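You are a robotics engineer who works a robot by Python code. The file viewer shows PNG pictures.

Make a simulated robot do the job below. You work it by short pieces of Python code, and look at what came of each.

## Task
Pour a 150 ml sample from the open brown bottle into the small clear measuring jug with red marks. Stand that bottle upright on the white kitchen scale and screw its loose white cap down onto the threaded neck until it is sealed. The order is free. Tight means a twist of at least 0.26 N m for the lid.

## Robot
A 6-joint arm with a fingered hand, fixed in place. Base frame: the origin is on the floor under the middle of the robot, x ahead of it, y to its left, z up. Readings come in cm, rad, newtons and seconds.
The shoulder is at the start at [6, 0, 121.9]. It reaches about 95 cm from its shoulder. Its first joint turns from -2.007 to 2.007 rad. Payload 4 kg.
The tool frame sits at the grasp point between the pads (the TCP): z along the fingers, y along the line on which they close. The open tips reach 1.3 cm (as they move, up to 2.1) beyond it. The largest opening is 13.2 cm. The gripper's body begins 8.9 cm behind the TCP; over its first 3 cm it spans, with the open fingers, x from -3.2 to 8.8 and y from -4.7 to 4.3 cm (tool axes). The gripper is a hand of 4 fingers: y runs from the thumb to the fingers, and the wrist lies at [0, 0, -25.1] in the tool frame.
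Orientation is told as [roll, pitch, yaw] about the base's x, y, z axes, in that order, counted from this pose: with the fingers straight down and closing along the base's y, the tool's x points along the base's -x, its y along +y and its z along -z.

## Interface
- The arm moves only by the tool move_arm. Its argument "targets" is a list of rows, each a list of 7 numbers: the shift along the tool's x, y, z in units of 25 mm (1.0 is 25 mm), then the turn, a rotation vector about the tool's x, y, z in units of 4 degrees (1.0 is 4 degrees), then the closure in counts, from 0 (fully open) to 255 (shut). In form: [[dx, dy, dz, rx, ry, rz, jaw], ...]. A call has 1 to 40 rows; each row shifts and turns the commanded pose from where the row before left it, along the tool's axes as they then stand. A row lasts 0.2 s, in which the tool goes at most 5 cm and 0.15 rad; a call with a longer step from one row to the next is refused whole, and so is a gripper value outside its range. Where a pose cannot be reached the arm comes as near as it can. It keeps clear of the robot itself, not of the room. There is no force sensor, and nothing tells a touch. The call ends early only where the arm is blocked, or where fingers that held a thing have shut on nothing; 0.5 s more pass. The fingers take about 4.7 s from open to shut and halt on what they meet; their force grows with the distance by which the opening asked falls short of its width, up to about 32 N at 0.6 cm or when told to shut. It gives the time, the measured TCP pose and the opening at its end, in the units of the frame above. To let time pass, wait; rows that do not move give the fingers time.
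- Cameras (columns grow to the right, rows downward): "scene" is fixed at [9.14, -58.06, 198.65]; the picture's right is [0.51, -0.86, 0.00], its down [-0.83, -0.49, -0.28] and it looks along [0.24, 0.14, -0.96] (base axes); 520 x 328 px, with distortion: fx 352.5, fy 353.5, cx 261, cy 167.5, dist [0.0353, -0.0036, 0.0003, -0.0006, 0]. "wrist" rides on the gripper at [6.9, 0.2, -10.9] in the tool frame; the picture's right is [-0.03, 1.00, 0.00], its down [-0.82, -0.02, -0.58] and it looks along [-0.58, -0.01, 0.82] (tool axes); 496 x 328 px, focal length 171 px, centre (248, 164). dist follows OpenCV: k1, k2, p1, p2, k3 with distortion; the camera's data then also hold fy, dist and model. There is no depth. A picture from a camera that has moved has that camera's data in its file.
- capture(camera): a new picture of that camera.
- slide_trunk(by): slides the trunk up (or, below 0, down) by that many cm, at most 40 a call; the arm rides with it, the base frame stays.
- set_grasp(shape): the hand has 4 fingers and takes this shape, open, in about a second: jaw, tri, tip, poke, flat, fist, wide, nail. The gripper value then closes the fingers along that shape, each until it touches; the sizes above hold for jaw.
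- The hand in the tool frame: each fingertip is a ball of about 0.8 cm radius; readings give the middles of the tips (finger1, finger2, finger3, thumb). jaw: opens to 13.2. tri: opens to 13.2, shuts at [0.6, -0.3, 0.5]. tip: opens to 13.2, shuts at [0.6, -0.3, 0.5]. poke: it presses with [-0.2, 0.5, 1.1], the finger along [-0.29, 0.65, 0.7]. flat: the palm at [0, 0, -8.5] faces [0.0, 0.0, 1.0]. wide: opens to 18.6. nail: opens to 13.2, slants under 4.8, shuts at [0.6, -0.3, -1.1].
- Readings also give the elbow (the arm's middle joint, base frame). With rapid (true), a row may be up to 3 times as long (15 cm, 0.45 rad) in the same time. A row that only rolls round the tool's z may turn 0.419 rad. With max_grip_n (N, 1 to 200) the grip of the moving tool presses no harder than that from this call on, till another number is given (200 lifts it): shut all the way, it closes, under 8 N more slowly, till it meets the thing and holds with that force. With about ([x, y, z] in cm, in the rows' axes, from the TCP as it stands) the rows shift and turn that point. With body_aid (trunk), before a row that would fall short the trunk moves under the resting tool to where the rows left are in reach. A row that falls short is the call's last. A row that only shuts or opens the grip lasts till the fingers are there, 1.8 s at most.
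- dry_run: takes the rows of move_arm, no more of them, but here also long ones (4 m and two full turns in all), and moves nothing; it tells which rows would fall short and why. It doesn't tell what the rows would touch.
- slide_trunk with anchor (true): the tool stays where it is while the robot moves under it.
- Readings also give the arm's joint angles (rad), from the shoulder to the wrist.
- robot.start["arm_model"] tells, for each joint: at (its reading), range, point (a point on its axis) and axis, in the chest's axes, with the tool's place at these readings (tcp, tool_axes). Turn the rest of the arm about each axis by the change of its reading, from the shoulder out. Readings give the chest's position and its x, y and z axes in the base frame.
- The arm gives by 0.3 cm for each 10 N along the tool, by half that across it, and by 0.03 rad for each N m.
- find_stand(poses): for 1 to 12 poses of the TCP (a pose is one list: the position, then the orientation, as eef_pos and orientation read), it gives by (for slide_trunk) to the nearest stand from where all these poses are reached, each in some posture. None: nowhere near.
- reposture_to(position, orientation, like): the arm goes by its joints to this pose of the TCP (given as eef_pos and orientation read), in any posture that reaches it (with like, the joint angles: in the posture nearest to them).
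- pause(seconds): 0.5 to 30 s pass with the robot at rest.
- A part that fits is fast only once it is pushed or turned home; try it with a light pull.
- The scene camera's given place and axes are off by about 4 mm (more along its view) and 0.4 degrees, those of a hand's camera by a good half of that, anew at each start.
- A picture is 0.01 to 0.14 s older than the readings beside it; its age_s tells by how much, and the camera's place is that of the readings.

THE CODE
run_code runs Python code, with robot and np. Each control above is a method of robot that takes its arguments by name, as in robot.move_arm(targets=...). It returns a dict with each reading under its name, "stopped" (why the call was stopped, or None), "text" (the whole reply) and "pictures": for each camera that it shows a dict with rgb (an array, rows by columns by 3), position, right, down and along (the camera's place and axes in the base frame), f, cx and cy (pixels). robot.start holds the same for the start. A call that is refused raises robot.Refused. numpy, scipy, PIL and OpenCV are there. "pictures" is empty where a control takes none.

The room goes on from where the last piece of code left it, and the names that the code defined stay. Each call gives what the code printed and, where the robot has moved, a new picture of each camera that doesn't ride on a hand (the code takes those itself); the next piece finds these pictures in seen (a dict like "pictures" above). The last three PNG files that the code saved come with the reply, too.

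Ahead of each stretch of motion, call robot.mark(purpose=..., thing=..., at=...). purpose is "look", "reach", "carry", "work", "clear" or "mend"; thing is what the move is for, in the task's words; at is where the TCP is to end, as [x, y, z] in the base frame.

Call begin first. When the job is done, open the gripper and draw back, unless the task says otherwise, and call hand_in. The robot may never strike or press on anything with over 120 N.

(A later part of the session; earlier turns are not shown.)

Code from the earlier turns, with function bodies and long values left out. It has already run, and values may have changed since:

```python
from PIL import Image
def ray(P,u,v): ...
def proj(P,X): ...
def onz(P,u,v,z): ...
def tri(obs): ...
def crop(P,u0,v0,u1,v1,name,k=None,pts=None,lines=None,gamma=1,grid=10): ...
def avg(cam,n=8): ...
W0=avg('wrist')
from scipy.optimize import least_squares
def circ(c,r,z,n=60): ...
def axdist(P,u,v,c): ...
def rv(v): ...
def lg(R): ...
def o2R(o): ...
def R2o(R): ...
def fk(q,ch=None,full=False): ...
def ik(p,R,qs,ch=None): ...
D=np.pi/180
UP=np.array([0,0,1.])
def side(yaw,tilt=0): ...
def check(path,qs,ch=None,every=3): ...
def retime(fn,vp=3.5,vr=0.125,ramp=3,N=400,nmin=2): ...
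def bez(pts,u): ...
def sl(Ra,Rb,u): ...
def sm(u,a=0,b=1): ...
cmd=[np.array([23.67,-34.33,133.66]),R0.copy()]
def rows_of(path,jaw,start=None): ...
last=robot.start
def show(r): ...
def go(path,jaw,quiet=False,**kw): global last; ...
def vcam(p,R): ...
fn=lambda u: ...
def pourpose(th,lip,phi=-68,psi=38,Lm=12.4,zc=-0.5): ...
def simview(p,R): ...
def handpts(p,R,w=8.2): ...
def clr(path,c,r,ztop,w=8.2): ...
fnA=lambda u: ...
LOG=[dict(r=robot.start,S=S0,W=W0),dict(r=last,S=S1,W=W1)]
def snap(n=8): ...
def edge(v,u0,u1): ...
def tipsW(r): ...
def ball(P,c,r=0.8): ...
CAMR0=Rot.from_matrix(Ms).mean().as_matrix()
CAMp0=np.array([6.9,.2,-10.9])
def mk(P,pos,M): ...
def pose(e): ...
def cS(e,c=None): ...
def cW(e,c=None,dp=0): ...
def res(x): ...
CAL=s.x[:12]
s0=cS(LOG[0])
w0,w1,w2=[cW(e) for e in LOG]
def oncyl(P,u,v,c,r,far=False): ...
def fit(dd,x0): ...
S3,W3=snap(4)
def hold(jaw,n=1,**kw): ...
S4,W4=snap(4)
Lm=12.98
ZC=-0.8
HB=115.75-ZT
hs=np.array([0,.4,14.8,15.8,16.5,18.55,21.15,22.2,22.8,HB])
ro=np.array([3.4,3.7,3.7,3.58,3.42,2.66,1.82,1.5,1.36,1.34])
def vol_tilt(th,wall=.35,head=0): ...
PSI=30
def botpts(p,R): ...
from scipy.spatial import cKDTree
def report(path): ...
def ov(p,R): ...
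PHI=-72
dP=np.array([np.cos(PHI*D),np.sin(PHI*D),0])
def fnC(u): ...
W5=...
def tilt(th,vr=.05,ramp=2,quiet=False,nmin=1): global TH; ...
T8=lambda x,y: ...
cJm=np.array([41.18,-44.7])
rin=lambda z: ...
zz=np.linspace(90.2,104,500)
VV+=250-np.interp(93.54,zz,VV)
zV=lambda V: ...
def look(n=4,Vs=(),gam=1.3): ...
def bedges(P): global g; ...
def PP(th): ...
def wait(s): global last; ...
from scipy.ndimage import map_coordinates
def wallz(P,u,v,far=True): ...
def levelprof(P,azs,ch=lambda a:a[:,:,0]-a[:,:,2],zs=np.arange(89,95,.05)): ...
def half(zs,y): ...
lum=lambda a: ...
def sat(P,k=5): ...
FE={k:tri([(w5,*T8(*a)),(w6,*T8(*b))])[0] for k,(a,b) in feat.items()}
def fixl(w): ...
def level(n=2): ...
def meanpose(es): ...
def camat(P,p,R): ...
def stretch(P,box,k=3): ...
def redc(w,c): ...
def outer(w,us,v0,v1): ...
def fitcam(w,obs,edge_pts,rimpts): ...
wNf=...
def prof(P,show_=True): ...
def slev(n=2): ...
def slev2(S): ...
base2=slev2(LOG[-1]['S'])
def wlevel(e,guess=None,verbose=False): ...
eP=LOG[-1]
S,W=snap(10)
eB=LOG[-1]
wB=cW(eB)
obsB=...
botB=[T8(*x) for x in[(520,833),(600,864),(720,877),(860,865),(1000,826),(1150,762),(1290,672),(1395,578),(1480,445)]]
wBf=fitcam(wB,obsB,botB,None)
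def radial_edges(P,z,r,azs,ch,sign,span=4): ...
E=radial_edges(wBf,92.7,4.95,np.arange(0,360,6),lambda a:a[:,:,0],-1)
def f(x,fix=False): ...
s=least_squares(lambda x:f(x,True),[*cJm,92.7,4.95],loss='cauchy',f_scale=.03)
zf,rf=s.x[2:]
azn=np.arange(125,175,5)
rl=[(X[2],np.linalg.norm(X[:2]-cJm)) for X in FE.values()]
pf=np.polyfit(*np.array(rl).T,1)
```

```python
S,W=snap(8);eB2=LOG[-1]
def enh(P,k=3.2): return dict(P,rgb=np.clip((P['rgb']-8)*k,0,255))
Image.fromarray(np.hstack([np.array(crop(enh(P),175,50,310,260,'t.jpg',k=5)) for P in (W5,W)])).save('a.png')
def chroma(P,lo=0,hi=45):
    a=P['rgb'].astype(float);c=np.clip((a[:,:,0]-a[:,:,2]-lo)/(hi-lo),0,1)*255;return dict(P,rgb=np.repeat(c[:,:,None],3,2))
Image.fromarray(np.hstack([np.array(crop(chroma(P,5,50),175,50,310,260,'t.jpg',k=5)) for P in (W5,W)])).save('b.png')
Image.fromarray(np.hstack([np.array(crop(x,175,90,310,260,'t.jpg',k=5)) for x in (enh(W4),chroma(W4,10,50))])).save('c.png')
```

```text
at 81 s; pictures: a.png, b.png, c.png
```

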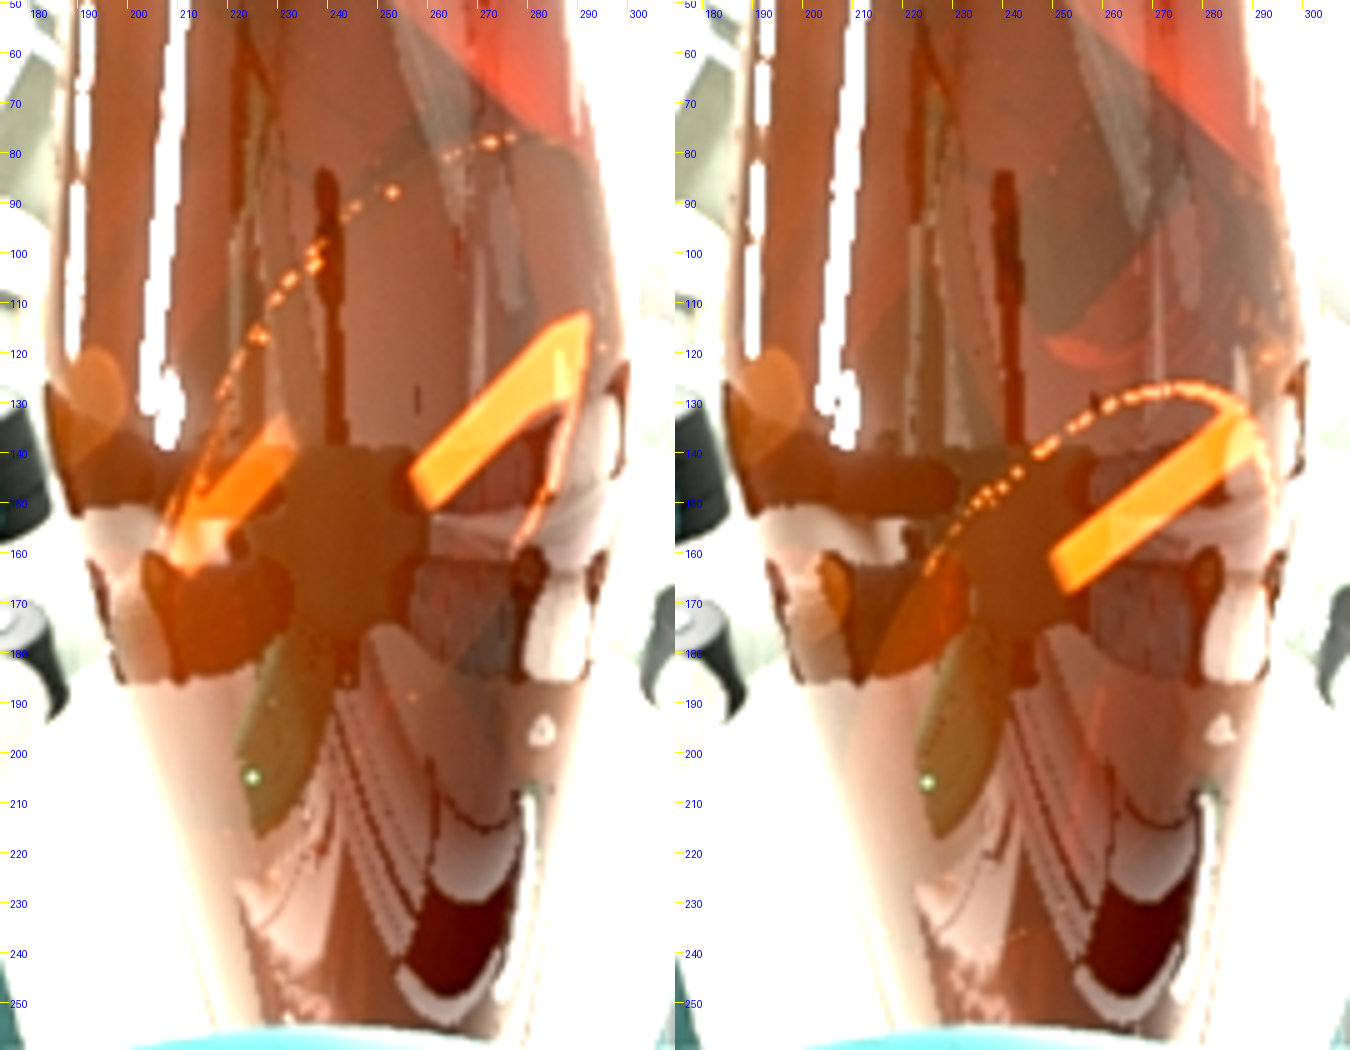

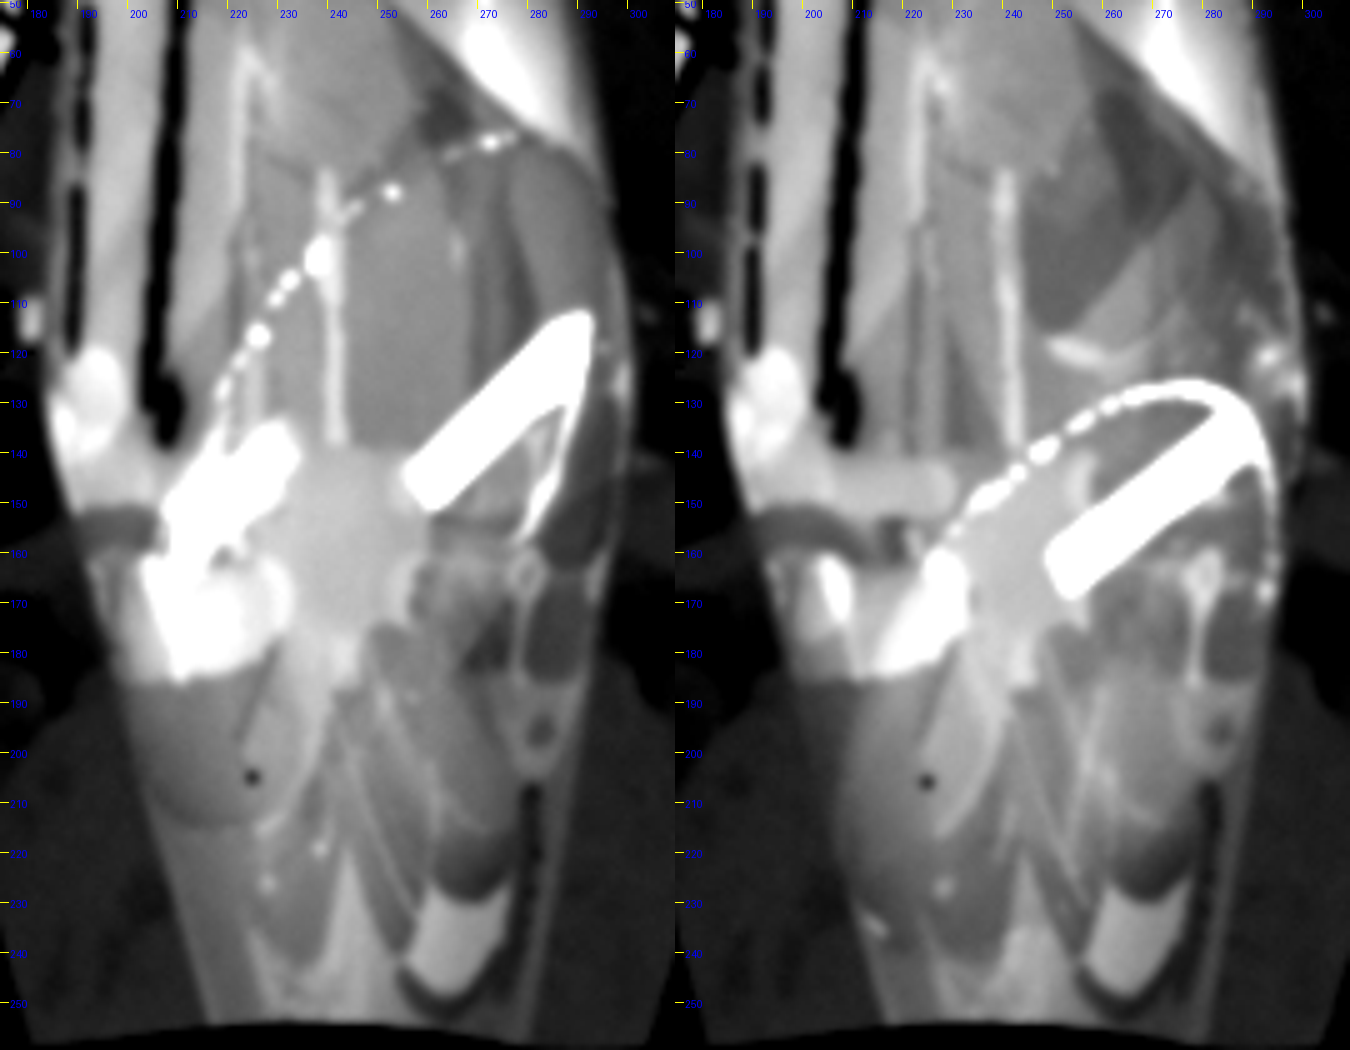

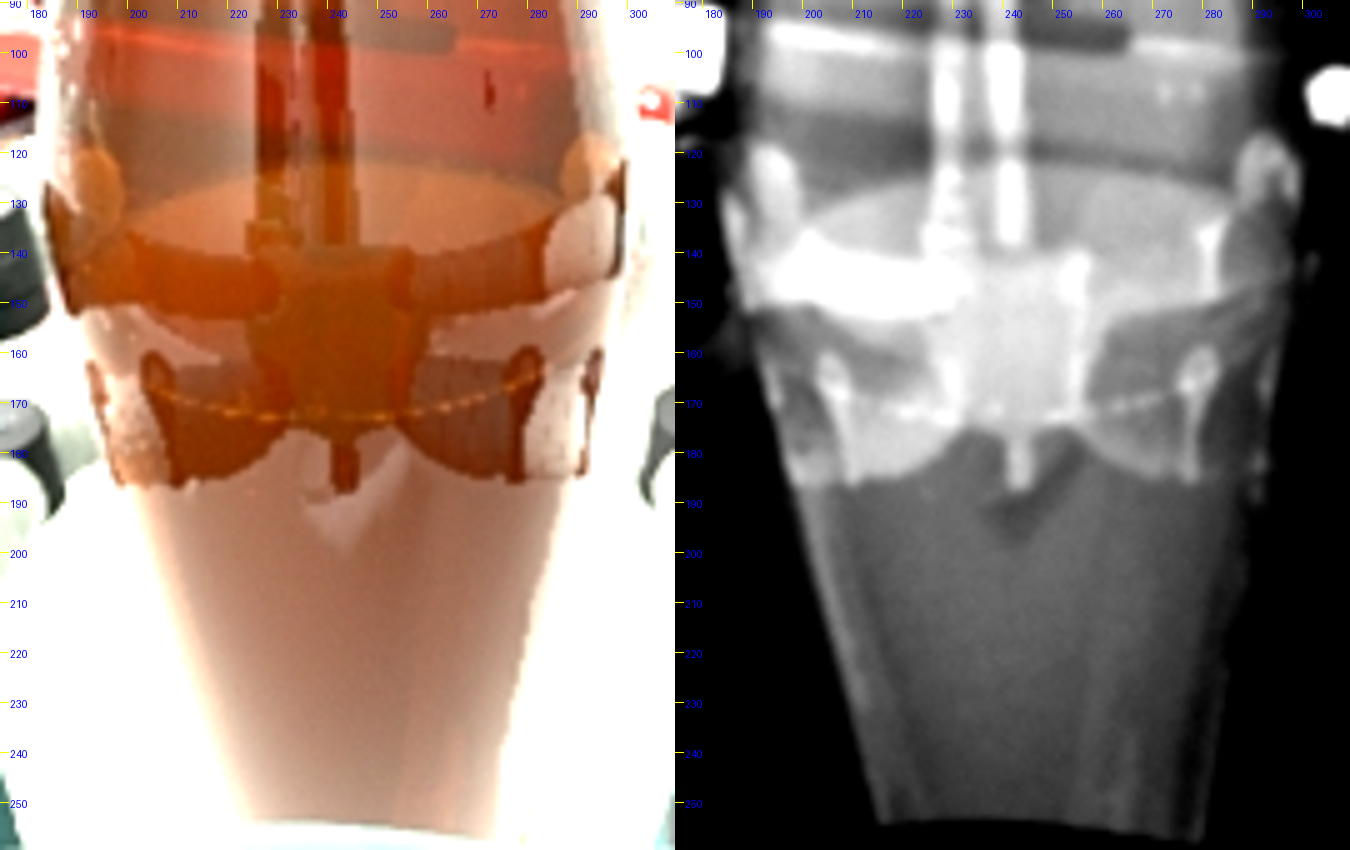

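```python
CT=mk(W0,CAMp0+CAL[6:9],CAMR0@rv(CAL[9:12]))
A=[(175+(x-675)/5-.5,50+y/5-.5) for x,y in[(928,573),(956,530),(987,493),(1018,472),(1045,450),(1080,423),(1110,405),(1150,392),(1185,387),(1215,395),(1240,412),(1260,445),(1270,490),(1272,560),(1267,592),(833,840),(850,900),(878,930),(862,690)]]
B=[(175+x/5-.5,50+y/5-.5) for x,y in[(160,540),(178,500),(200,440),(223,388),(243,355),(278,298),(291,280),(322,245),(355,207),(448,157),(490,142),(512,137),(560,143),(590,165),(610,220),(150,790),(200,826)]]
C=[(175+x/5-.5,90+y/5-.5) for x,y in[(130,230),(200,185),(330,162),(450,168),(560,205),(170,395),(240,412),(340,419),(420,413),(500,395),(540,375)]]
ups=[pose(e)[1][2] for e in(eB2,LOG[5],LOG[4])]
def fres(x,z0):
    o=[]
    for P_,n,lv,y0 in zip((A,B,C),ups,x[:3],x[4:7]):
        c=np.array([lv,y0,z0])
        for u,v in P_:
            oo,d=ray(CT,u,v);X=oo+d*((c-oo)@n)/(d@n);o.append(np.hypot(X[1]-y0,X[2]-z0)-(np.interp(X[0]-Lm+HB,hs,ro)-x[3]))
    return o
def volplane(lv,n,wall):
    h=np.linspace(.3,HB,800);r=np.interp(h,hs,ro)-wall;s_=(h-HB+Lm-lv)*n[0]/max(np.hypot(n[1],n[2]),1e-3);c=np.clip(s_/r,-1,1);return np.trapezoid(r*r*(np.arccos(c)-c*np.sqrt(1-c*c)),h)
for z0 in(-.6,-.8,-1.0):
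    s=least_squares(fres,[-3,1.2,1.2,.3,0,0,0],args=(z0,),loss='soft_l1',f_scale=.05);V=[volplane(l,n,s.x[3]) for l,n in zip(s.x[:3],ups)]
    print(z0,s.x.round(2),np.std(s.fun).round(3),np.round(V),'poured',round(V[1]-V[0]),round(V[2]-V[0]))
    print('   outer r',[round(abs(np.cross(d[1:]/np.linalg.norm(d[1:]),np.array([s.x[4],z0])-oo[1:])),2) for oo,d in[ray(CT,u,v) for u,v in((205.2,215),(289.3,215),(213.6,245),(283.7,245))]])
```

```text
-0.6 [-3.05  1.33  1.28  0.19 -0.11 -0.04  0.13] 0.159 [353. 519. 521.] poured 166 168
   outer r [np.float64(3.44), np.float64(3.96), np.float64(3.41), np.float64(3.94)]
-0.8 [-2.87  1.46  1.39  0.25 -0.1  -0.01  0.13] 0.155 [347. 504. 505.] poured 157 158
   outer r [np.float64(3.37), np.float64(3.89), np.float64(3.34), np.float64(3.87)]
-1.0 [-2.68  1.59  1.5   0.32 -0.09  0.01  0.14] 0.151 [341. 490. 491.] poured 149 150
   outer r [np.float64(3.3), np.float64(3.81), np.float64(3.27), np.float64(3.8)]
at 81 s; pictures: none, as the robot has not moved
```

```python
ZT=90.1;HB=115.75-ZT;hs[1:]+=.2
cJ=cJm.copy()
jugpts=np.vstack([circ(cJ,5.05+(z-ZT)/14.5*1.05,z,48) for z in np.linspace(ZT,104.7,16)]+[np.array([[*(cJ+k*np.array([-.85,-.52])+w_*np.array([.52,-.85])),z] for k in(6,7,8,9,10,10.9) for z in(93,95,97,99,101,103.5) for w_ in(-1,1)]),np.array([[*(cJ+7.2*np.array([.85,.52])),104.7]])]);JT=cKDTree(jugpts)
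YS=-16;cS_=np.array([26.5,-62.5]);Rs_=side(YS);ps=np.array([*cS_,102.72])+Rs_[:,2]*.7
pa,Ra=cmd[0].copy(),cmd[1].copy()
def fnD(u):
    p=bez([pa,[27,-30,108.5],[17,-45,110.5],[25,-62,109.5],ps+UP*4,ps+UP*.6],u)
    th=52*(1-sm(u,0,.62));yaw=-12+(YS+12)*sm(u,0,.8)
    return p,rv(np.cross(UP,dP)*th*D)@side(yaw)
pathD=retime(fnD,vp=2.4,vr=.085,ramp=4)+[(ps+UP*.3,Rs_),(ps,Rs_)];report(pathD);q=check(pathD,last['joint angles'],every=4)
t=robot.dry_run(targets=rows_of(pathD,255))['text'];print(t)
```

```text
bottle-jug [4.4, 4.8, 5.4, 6.1, 6.7, 7.3, 7.7, 8.1, 8.3, 8.4, 7.2, 6.1, 5.3, 5.1, 5.4, 6.3, 7.0, 7.9, 8.7, 9.0, 9.1, 9.1, 9.1, 9.1]
bottle-table [4.1, 4.5, 4.9, 5.3, 5.6, 5.7, 5.8, 5.7, 5.7, 5.7, 5.8, 5.8, 5.9, 5.9, 5.8, 5.6, 5.1, 4.4, 3.2, 1.9, 1.0, 0.5, 0.2, -0.0]
hand-jug [4.4, 4.7, 5.2, 5.7, 6.3, 7.1, 8.1, 7.8, 8.1, 8.0, 8.2, 9.1, 9.1, 7.5, 5.7, 4.5, 4.3, 4.5, 5.1, 5.5, 5.5, 5.6, 5.6, 5.6]
0 [ 36.1 -29.  104.4] [ 1.33  0.86  2.49  1.92  1.23 -0.96] err0.00 marg0.07 dq0.02 wr [ 13. -28. 114.] el [ 14. -31. 144.]
4 [ 30.2 -32.1 106.7] [ 1.54  0.81  2.47  1.73  1.22 -1.  ] err0.00 marg0.09 dq0.07 wr [  7. -30. 116.] el [  7. -31. 146.]
8 [ 25.2 -39.7 108.5] [ 1.71  0.86  2.28  1.62  1.33 -1.16] err0.00 marg0.25 dq0.06 wr [  1. -35. 114.] el [  2. -32. 144.]
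12 [ 23.6 -48.8 108.9] [ 1.73  1.    1.99  1.65  1.48 -1.29] err0.00 marg0.23 dq0.08 wr [ -1. -43. 111.] el [  1. -34. 140.]
16 [ 24.8 -58.1 107.9] [ 1.68  1.15  1.62  1.73  1.51 -1.2 ] err0.00 marg0.28 dq0.09 wr [  1. -51. 108.] el [  2. -37. 134.]
20 [ 27.2 -62.7 103.7] [ 1.62  1.3   1.35  1.77  1.47 -1.1 ] err0.00 marg0.33 dq0.02 wr [  3. -56. 104.] el [  4. -39. 129.]
23 [ 27.2 -62.7 102.7] [ 1.62  1.33  1.34  1.77  1.47 -1.1 ] err0.00 marg0.33 dq0.01 wr [  3. -56. 103.] el [  4. -39. 128.]
every row is in reach
fingertips at the last pose, as now bent (base frame): [[26.5, -66.8, 104.5], [26.5, -66.8, 100.9], [28.7, -59.2, 100.9], [28.6, -59.0, 104.5]]
at 81 s; pictures: scene
```

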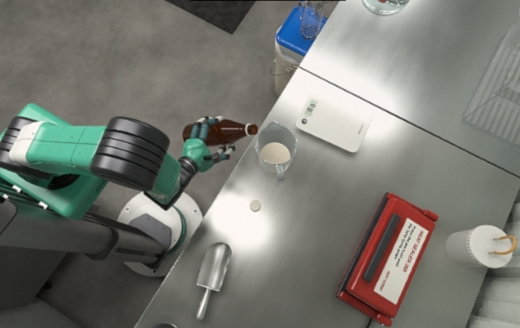

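```python
robot.mark(purpose='carry',thing='brown bottle, to the table for capping',at=[float(x) for x in ps])
go(pathD,255)
S,W=snap(6);eD=LOG[-1]
crop(W,0,0,496,328,'a.png',k=2,grid=50)
Image.fromarray(np.hstack([np.array(crop(x,175,90,310,260,'t.jpg',k=5)) for x in (enh(W),chroma(W,10,50))])).save('c.png')
crop(cS(eD),250,185,345,265,'b.png',k=10,lines=[proj(cS(eD),circ(cS_,1.7,114.1))])
```

```text
t 86.0 stop None pos [27.12, -62.8, 102.99] dpos [-0.05 -0.11  0.27] drot(deg,base) [ 0.17  0.14 -0.02] w 6.2 
 tips [[1.81, 4.08, 0.46], [-1.8, 4.14, 0.53], [-1.81, -3.84, 0.54], [1.77, -3.97, 0.43]] 
 q [1.627, 1.326, 0.0, 1.333, 1.768, 1.464, -1.096] chest [-0.08, -0.03, 121.86]
at 86 s; pictures: scene, a.png, c.png, b.png
```

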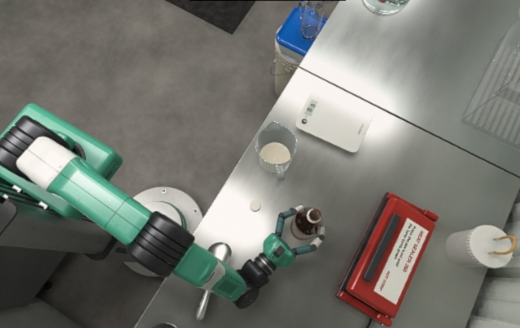

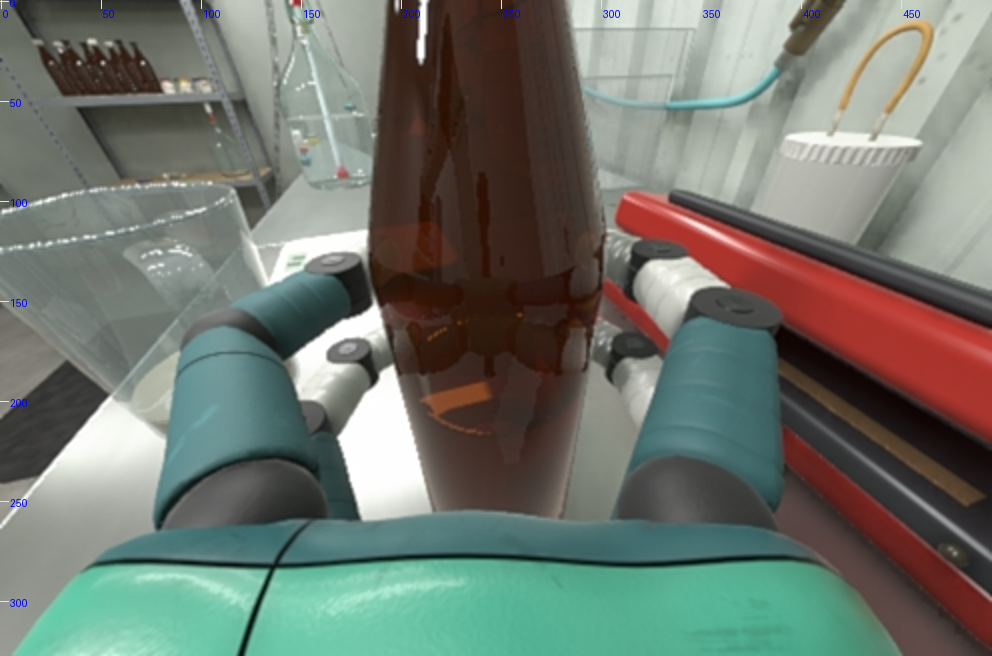

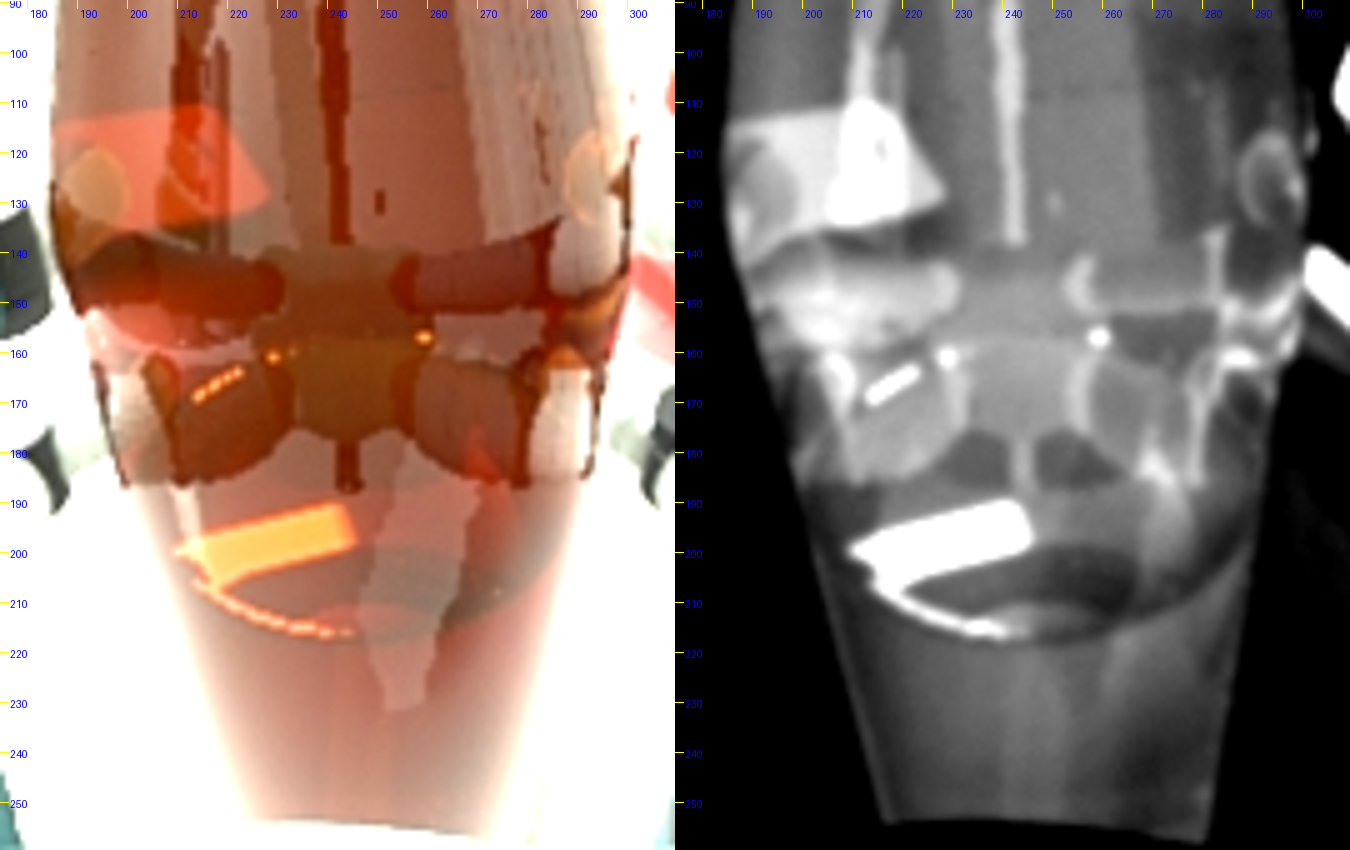

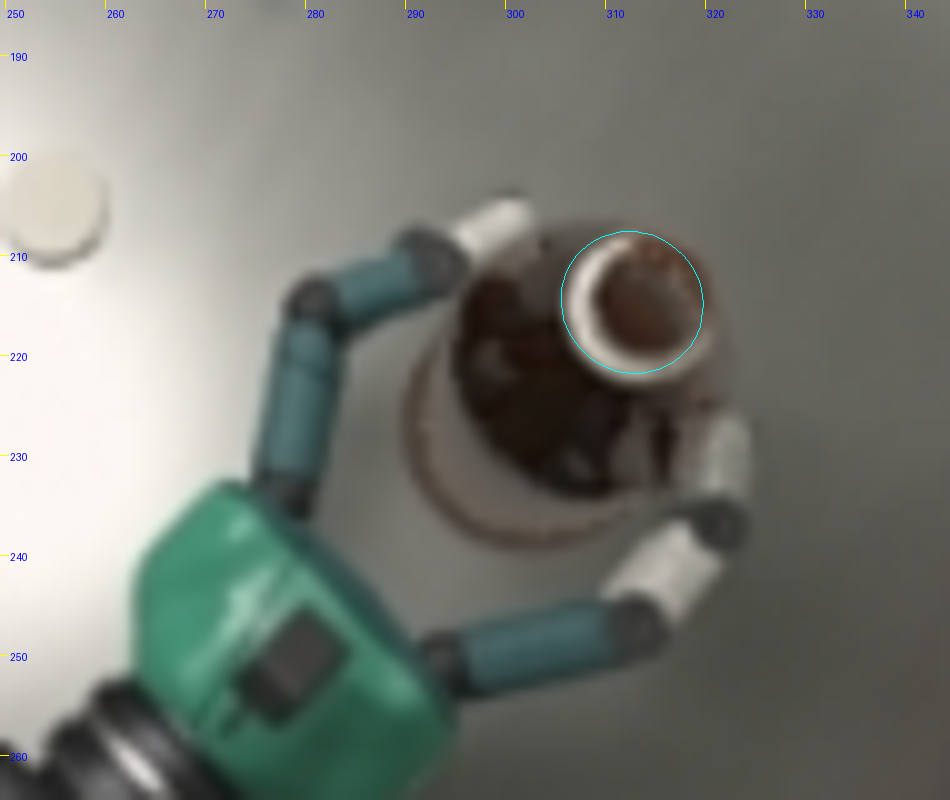

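```python
go([(ps-UP*.18,Rs_)],255)
S,W=snap(6);eD=LOG[-1]
Image.fromarray(np.hstack([np.array(crop(x,175,90,310,260,'t.jpg',k=5)) for x in (enh(W),chroma(W,10,50))])).save('c.png')
```

```text
t 86.4 stop None pos [27.1, -62.79, 102.98] dpos [-0.07 -0.1   0.44] drot(deg,base) [ 0.04  0.02 -0.02] w 6.2 
 tips [[1.81, 4.08, 0.46], [-1.8, 4.14, 0.53], [-1.81, -3.84, 0.54], [1.77, -3.97, 0.43]] 
 q [1.627, 1.33, 0.0, 1.33, 1.77, 1.466, -1.096] chest [-0.1, 0.02, 121.87]
at 86 s; pictures: scene, c.png
```

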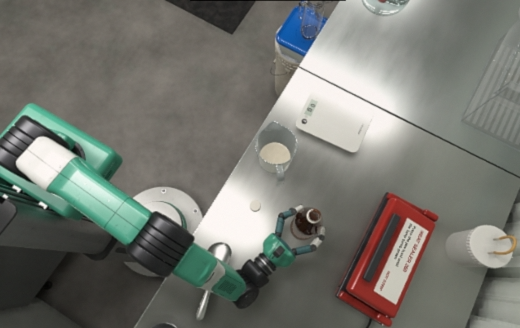

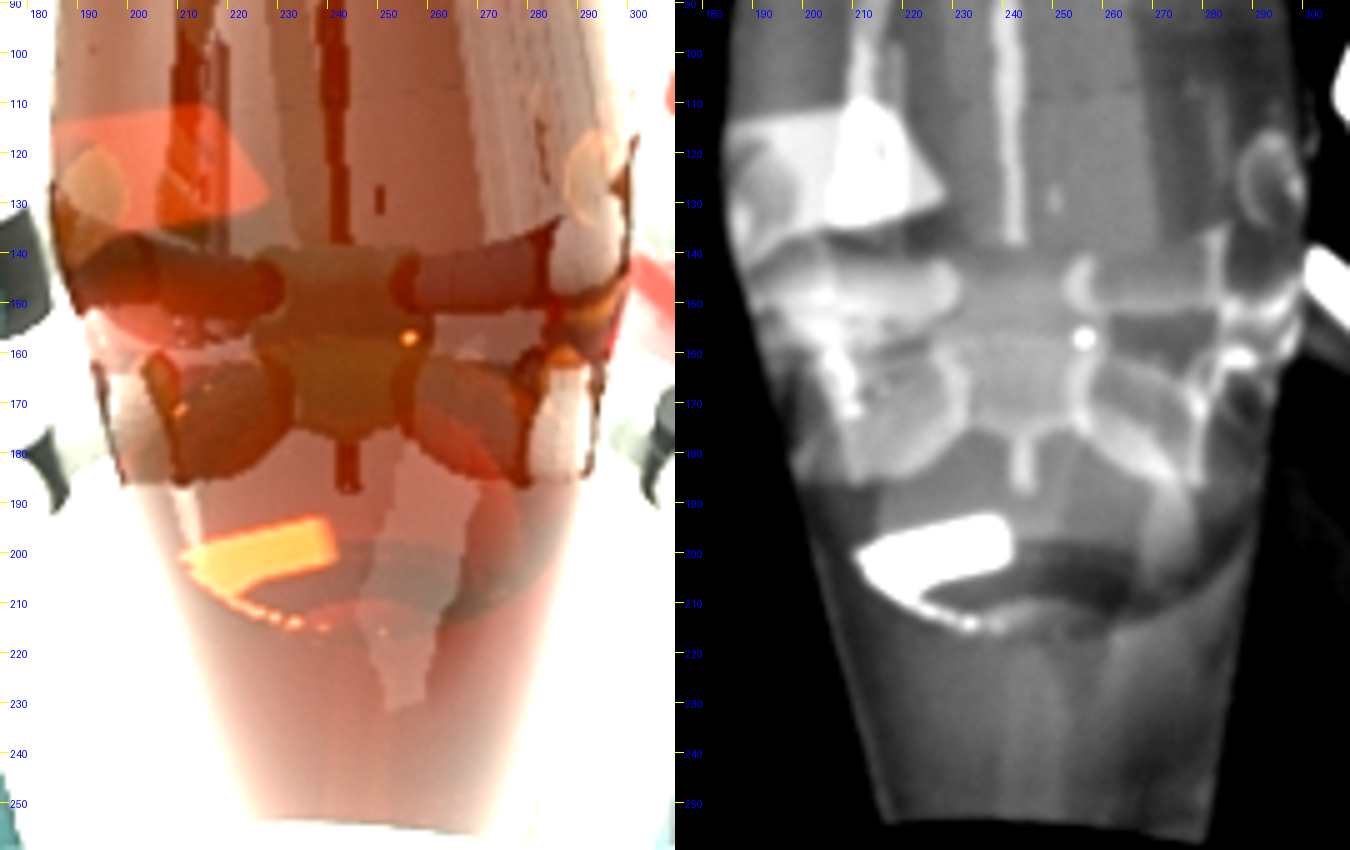

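```python
def lev2(un,vn,uf,vf,z0):
    (o,dn),(o,df)=ray(CT,un,vn),ray(CT,uf,vf);kn,kf=dn[2]/dn[0],df[2]/df[0];dx=2*(z0-o[2])/(kn+kf);return o[0]+dx,abs(kn-kf)*abs(dx)/2
for z0 in(-.6,-.8):
    a=lev2(244,173.3,242,121.9,z0);b=lev2(247,216.5,245,156.7,z0);dr=a[0]-b[0]-.2
    print(z0,np.round(a,2),np.round(b,2),'drop',round(dr,2),'ml',[round(np.pi*r*r*dr) for r in(3.35,(a[1]+b[1])/2)])
# cap geometry from the three views
for P,pts in((w0,[(195.3,76),(201,71.3),(208.3,79.5),(202.5,85)]),(w1,[(160.5,215),(168.5,204.5),(178.3,213.5),(168,222.8)]),(s0,[(249.3,205),(254.7,199.7),(260.1,205),(254.7,210.3)])):
    for z in (91.4,91.8,92.2):
        X=np.array([onz(P,*p,z)[:2] for p in pts]);print(z,X.mean(0).round(2),np.linalg.norm(X-X.mean(0),axis=1).round(2))
```

```text
-0.6 [1.28 3.47] [-2.22  3.46] drop 3.3 ml [116, 125]
-0.8 [1.39 3.4 ] [-2.04  3.4 ] drop 3.23 ml [114, 117]
91.4 [ 24.8  -47.07] [1.81 1.68 1.82 1.81]
91.8 [ 24.75 -46.97] [1.8  1.66 1.8  1.8 ]
92.2 [ 24.69 -46.87] [1.78 1.65 1.79 1.79]
91.4 [ 25.17 -47.1 ] [1.47 1.83 1.71 1.67]
91.8 [ 24.99 -47.  ] [1.45 1.8  1.69 1.65]
92.2 [ 24.81 -46.9 ] [1.43 1.78 1.67 1.63]
91.4 [ 24.79 -46.98] [1.66 1.64 1.66 1.63]
91.8 [ 24.73 -47.02] [1.65 1.63 1.65 1.63]
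92.2 [ 24.68 -47.06] [1.64 1.63 1.64 1.62]
at 86 s; pictures: none, as the robot has not moved
```

```python
wait(3);show(last)
S,W=snap(12);eD=LOG[-1]
Image.fromarray(np.vstack([np.array(crop(enh(W4,3.5),178,112,308,185,'t.jpg',k=9)),np.array(crop(enh(W,3),178,148,308,225,'t.jpg',k=9))])).save('a.png')
def sil(P,v,u0,sgn):
    a=P['rgb'][v-1:v+2].astype(float).mean(0);return a[u0-9:u0+10,2].round().astype(int)
for v,ul,ur in((10,193,284),(40,190,289),(70,187,294),(100,184,299)):
    for P in (W3,W4,W5,W):
        print(v,sil(P,v,ul,1),sil(P,v,ur,1))
```

```text
t 89.4
t 89.4 stop None pos [27.13, -62.76, 102.97] dpos [-0.04 -0.07  0.43] drot(deg,base) [ 0.05  0.15 -0.08] w 6.19 
 tips [[1.81, 4.08, 0.46], [-1.8, 4.14, 0.53], [-1.81, -3.84, 0.54], [1.77, -3.97, 0.43]] 
 q [1.625, 1.328, 0.0, 1.332, 1.77, 1.466, -1.1] chest [-0.11, 0.02, 121.86]
10 [212 210 214 218 219 201 152 134  95  48  30  34 134 244 245 140  39  47
 125] [ 54  58  62  66  78  91 113 143 164 176 180 180 184 197 199 199 199 200
 200]
10 [217 215 219 222 223 220 188 140 127  87  44  30  36 137 236 204 102  28
  91] [ 48  50  56  62  62  67  81  96 118 149 174 187 190 200 204 203 203 204
 203]
10 [144 143 142 141 141 136 124 114  87  92  65  63 158 227 140  47  43  40
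  37] [ 37  41  44  47  51  57  63  85 138 194 237 252 252 252 252 252 252 252
 252]
10 [156 155 155 153 153 153 153 145 119  71  37  28  26  26  25  25  24  25
  26] [ 51  46  47  55  60  65  71  76  87 119 153 186 213 218 218 217 215 219
 220]
40 [210 207 213 215 217 213 186 150 125  87  54  49  53  50  41  30  22  18
  16] [ 53  60  64  70  80  89 109 141 175 198 201 200 201 203 199 175 162 159
 156]
40 [214 211 217 219 220 222 216 177 135 114  73  50  52  53  50  41  27  20
  17] [ 48  52  56  64  67  70  82  97 118 151 187 205 206 207 204 183 166 162
 159]
40 [125 126 126 126 125 126 121  99  90  63  37  63  98  61  27  26  26  25
  25] [ 39  41  43  45  49  54  62  74 102 146 165 171 170 167 167 166 166 165
 165]
40 [150 147 146 146 146 145 146 144 119  74  58  43  34  34  35  34  32  29
  27] [ 51  49  52  57  61  66  73  78  77 101 147 160 166 164 162 162 161 161
 162]
70 [162 167 168 168 169 173 169 138 127 121  74  50  54  55  53  50  45  39
  32] [ 53  63  66  70  76  82  96 125 144 157 157 156 154 155 160 165 168 171
 173]
70 [162 166 168 169 171 174 178 172 138 118  98  64  54  53  43  51  50  42
  35] [ 47  52  57  65  71  76  76  77 115 140 150 158 158 158 163 167 171 175
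 178]
70 [ 56  56  56  56  57  58  57  64  85  80  56  40 117 189 116  33  25  24
  23] [ 39  39  40  48  68  73  62  80 106 135 183 229 231 225 222 219 216 214
 212]
70 [141 133 124 127 125 130 128 127 131  96  72  53  40  40  41  40  39  37
  34] [ 50  46  53  57  62  68  75  85  93 110 135 151 162 163 163 164 163 163
 162]
100 [ 47  46  46  46  46  47  48  65  94 108  89  62  52  45  47  46  41  30
  22] [ 53  60  67  69  73  83  97 120 139 160 164 160 166 174 176 177 178 178
 177]
100 [48 48 48 48 48 48 49 54 76 95 85 74 88 66 49 48 46 39 27] [ 51  52  58  67  71  74  82  99 116 135 157 168 173 179 180 180 181 181
 180]
100 [158 157 156 156 155 155 154 155 146  92  64  52  36  46 148 227 140  36
  26] [ 42  43  44  45  48  53  59  74 111 142 118  94  98 105 109 133 179 223
 243]
100 [166 165 165 165 165 164 164 164 165 151  94  51  46  43  42  42  41  39
  38] [ 50  46  52  60  64  70  82 101 108 115 125 124 136 140 138 137 136 134
 132]
at 89 s; pictures: scene, a.png
```

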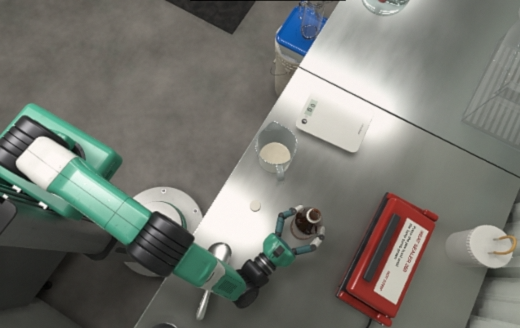

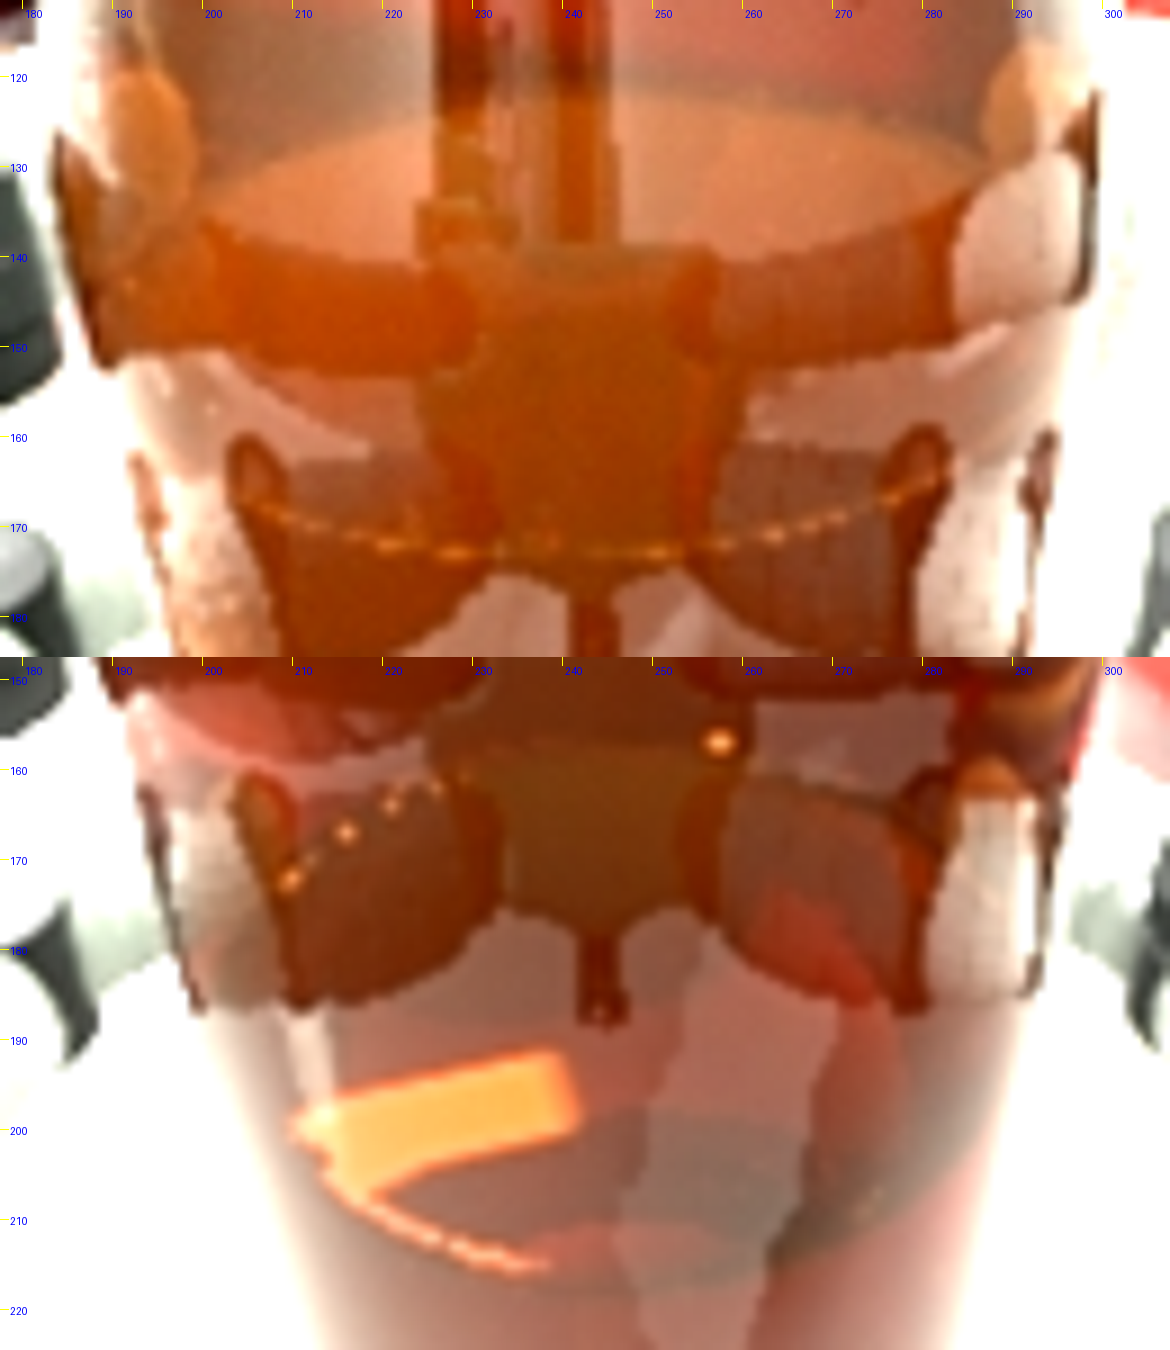

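```python
print('scene level now',slev2(eD['S']),slev2(eB['S']))
cJ_=np.array([40.85,-44.7])
def PP(th):
    o=np.interp(th,[0,50,60,70,78,83.5,90],[-13,-6,-3.5,-.9,.6,.875,.6]);z=np.interp(th,[0,50,60,70,78,82,90],[121,111.8,110.3,110,109.6,109.2,108.3])
    return pourpose(th,np.array([*cJ_,z])+o*dP,PHI,PSI,Lm,ZC)
def fnE(u):
    p=bez([ps+UP*.3,ps+UP*6,[24,-60,110],[16,-44,111],[27,-27,108],[36.5,-29,105.5],PP(76)[0]],u)
    th=76*np.clip((u-.36)/.64,0,1)**1.5;yaw=YS+(-12-YS)*sm(u,.1,.8)
    return p,rv(np.cross(UP,dP)*th*D)@side(yaw)
def fnE2(u): return fnE(u/.85) if u<=.85 else PP(76+(u-.85)/.15*8)
pathE=retime(fnE2,vp=2.4,vr=.075,ramp=6);print(len(pathE));report(pathE);q=check(pathE,last['joint angles'],every=5)
t=robot.dry_run(targets=rows_of(pathE,255))['text'];print(t)
ok='every row is in reach' in t and min(JT.query(botpts(*x))[0].min() for x in pathE)>1.0 and min(JT.query(handpts(*x,7))[0].min() for x in pathE)>2
if ok:
    robot.mark(purpose='mend',thing='brown bottle back to the jug, to top up the short sample',at=[float(x) for x in PP(84)[0]])
    go(pathE,255);TH=84.
    S,W=snap(4);print('scene',slev2(S));crop(W,170,0,496,130,'a.png',k=4)
```

```text
scene level now 92.04 92.02
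33
bottle-jug [9.1, 9.1, 9.0, 8.7, 8.0, 7.2, 6.5, 5.7, 5.2, 5.1, 5.6, 6.6, 7.9, 8.2, 8.2, 8.1, 7.8, 7.5, 7.1, 6.6, 6.1, 5.4, 4.8, 4.2, 3.5, 2.9, 2.4, 1.9, 1.8, 1.8, 1.9, 1.9, 1.9]
bottle-table [0.5, 1.2, 2.3, 3.5, 4.6, 5.4, 6.0, 6.3, 6.4, 6.4, 6.3, 6.1, 5.9, 5.7, 5.5, 5.3, 5.3, 5.3, 5.4, 5.6, 5.9, 6.3, 6.8, 7.4, 8.1, 8.9, 9.9, 10.8, 11.9, 12.7, 13.4, 13.7, 13.9]
hand-jug [5.6, 5.5, 5.5, 5.1, 4.6, 4.6, 4.6, 5.5, 7.1, 9.0, 9.5, 8.4, 7.7, 7.7, 8.4, 8.8, 7.6, 6.5, 5.7, 5.0, 4.5, 4.1, 3.7, 3.4, 3.2, 2.9, 2.7, 2.5, 2.4, 2.6, 2.8, 2.8, 2.9]
0 [ 27.2 -62.7 103.3] [ 1.62  1.31  1.35  1.77  1.47 -1.1 ] err0.00 marg0.33 dq0.01 wr [  3. -56. 103.] el [  4. -39. 128.]
5 [ 25.  -58.6 108.2] [ 1.67  1.15  1.6   1.73  1.51 -1.18] err0.00 marg0.28 dq0.09 wr [  1. -52. 108.] el [  2. -37. 134.]
10 [ 23.6 -46.8 109.3] [ 1.74  1.    2.05  1.64  1.52 -1.41] err0.00 marg0.22 dq0.09 wr [ -1. -41. 110.] el [  0. -34. 140.]
15 [ 27.2 -35.9 108.3] [ 1.67  0.89  2.41  1.69  1.39 -1.38] err0.00 marg0.16 dq0.06 wr [  3. -31. 113.] el [  3. -33. 143.]
20 [ 32.9 -31.1 107.1] [ 1.46  0.81  2.5   1.82  1.25 -1.04] err0.00 marg0.07 dq0.10 wr [  9. -29. 116.] el [ 10. -31. 146.]
25 [ 36.8 -31.4 107. ] [ 1.32  0.74  2.35  1.71  1.09 -0.41] err0.00 marg0.22 dq0.14 wr [ 15. -33. 118.] el [ 13. -28. 148.]
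30 [ 37.7 -32.9 108.3] [1.3  0.71 2.17 1.46 1.06 0.13] err0.00 marg0.39 dq0.06 wr [ 17. -38. 121.] el [ 14. -27. 149.]
32 [ 37.8 -32.9 108.5] [1.3  0.71 2.16 1.44 1.07 0.19] err0.00 marg0.40 dq0.01 wr [ 17. -38. 121.] el [ 14. -27. 149.]
every row is in reach
fingertips at the last pose, as now bent (base frame): [[36.9, -35.5, 104.9], [35.8, -32.1, 104.6], [39.3, -30.2, 111.4], [40.4, -33.6, 111.9]]
t 96.2 stop None pos [37.62, -32.93, 108.46] dpos [-0.13  0.   -0.05] drot(deg,base) [-0.22  0.06 -0.07] w 6.19 
 tips [[1.81, 4.08, 0.46], [-1.8, 4.14, 0.53], [-1.81, -3.84, 0.54], [1.77, -3.97, 0.43]] 
 q [1.304, 0.714, 0.0, 2.162, 1.438, 1.065, 0.18] chest [-0.07, 0.0, 121.86]
scene 92.07
at 96 s; pictures: scene, a.png
```

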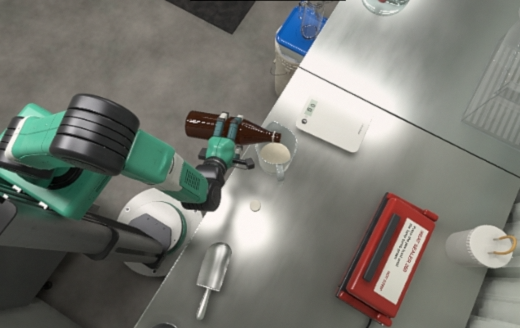

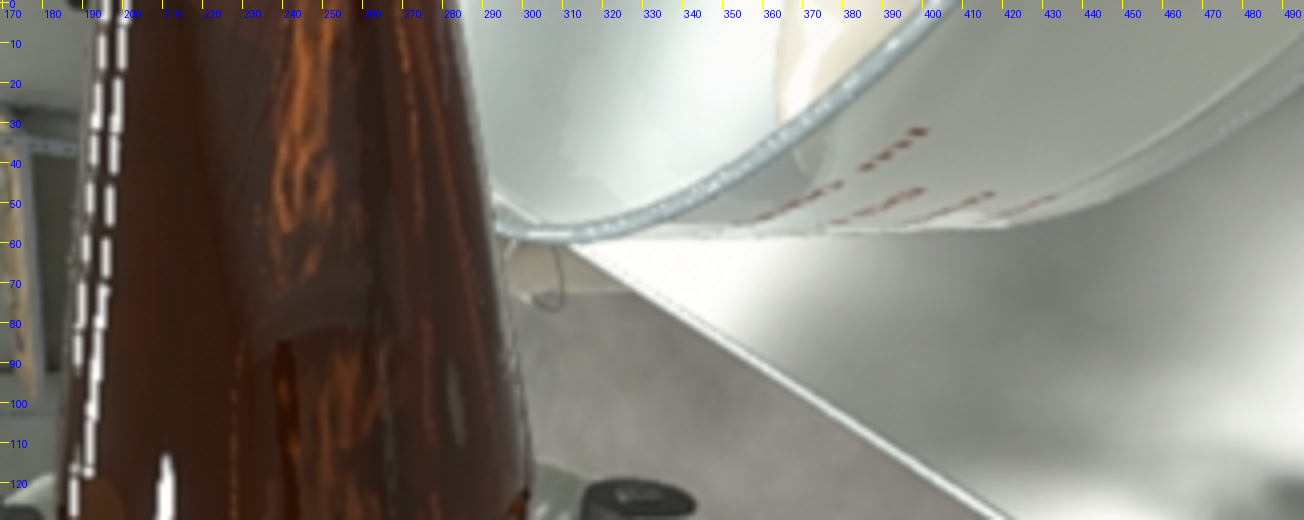

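```python
base3=92.05
robot.mark(purpose='work',thing='top up the sample in the measuring jug to 150 ml',at=[float(x) for x in PP(87)[0]])
tilt(87.0,vr=.012);print('tilt',np.arccos(o2R(last['orientation'])[2,0])/D)
def wedge(W):
    a=W['rgb'][1:7].mean(0);y=(a[:,0]-a[:,2])[355:376];g_=np.diff(y);i=g_.argmax();m=(np.abs(np.arange(len(g_))-i)<3)&(g_>0);return 355.5+(g_[m]@np.arange(len(g_))[m])/g_[m].sum()
done=False;print('edge %.2f'%wedge(avg('wrist',1)))
for i in range(12):
    wait(1);S=avg('scene',2);d=slev2(S)-base3;print('rise %.2f edge %.2f'%(d,wedge(avg('wrist',1))))
    if d>=0.265: done=True;break
if done:
    tilt(52,vr=.07)
    S,W=snap(10);eB3=LOG[-1];crop(W,310,0,496,125,'a.png',gamma=1.5,k=8);print('rise',slev2(S)-92.02)
    crop(stretch(W,(380,60,480,110),2),355,65,435,115,'b.png',k=16)
```

```text
t 97.9 stop None pos [37.77, -33.01, 108.79] dpos [ 0.06 -0.21 -0.07] drot(deg,base) [-0.18  0.07 -0.23] w 6.19 
 tips [[1.81, 4.08, 0.46], [-1.8, 4.14, 0.53], [-1.81, -3.84, 0.54], [1.77, -3.97, 0.43]] 
 q [1.299, 0.709, 0.0, 2.143, 1.4, 1.07, 0.267] chest [-0.07, 0.0, 121.86]
tilt 86.84873212678046
edge 366.85
t 98.9
rise 3.72 edge 366.42
t 101.5 stop None pos [36.41, -29.11, 104.22] dpos [-0.07 -0.11  0.  ] drot(deg,base) [-0.16  0.15  0.08] w 6.19 
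 tips [[1.81, 4.08, 0.46], [-1.8, 4.14, 0.53], [-1.81, -3.84, 0.54], [1.77, -3.97, 0.43]] 
 q [1.318, 0.866, 0.0, 2.491, 1.932, 1.23, -0.956] chest [-0.07, 0.01, 121.86]
rise 3.740000000000009
at 102 s; pictures: scene, a.png, b.png
```

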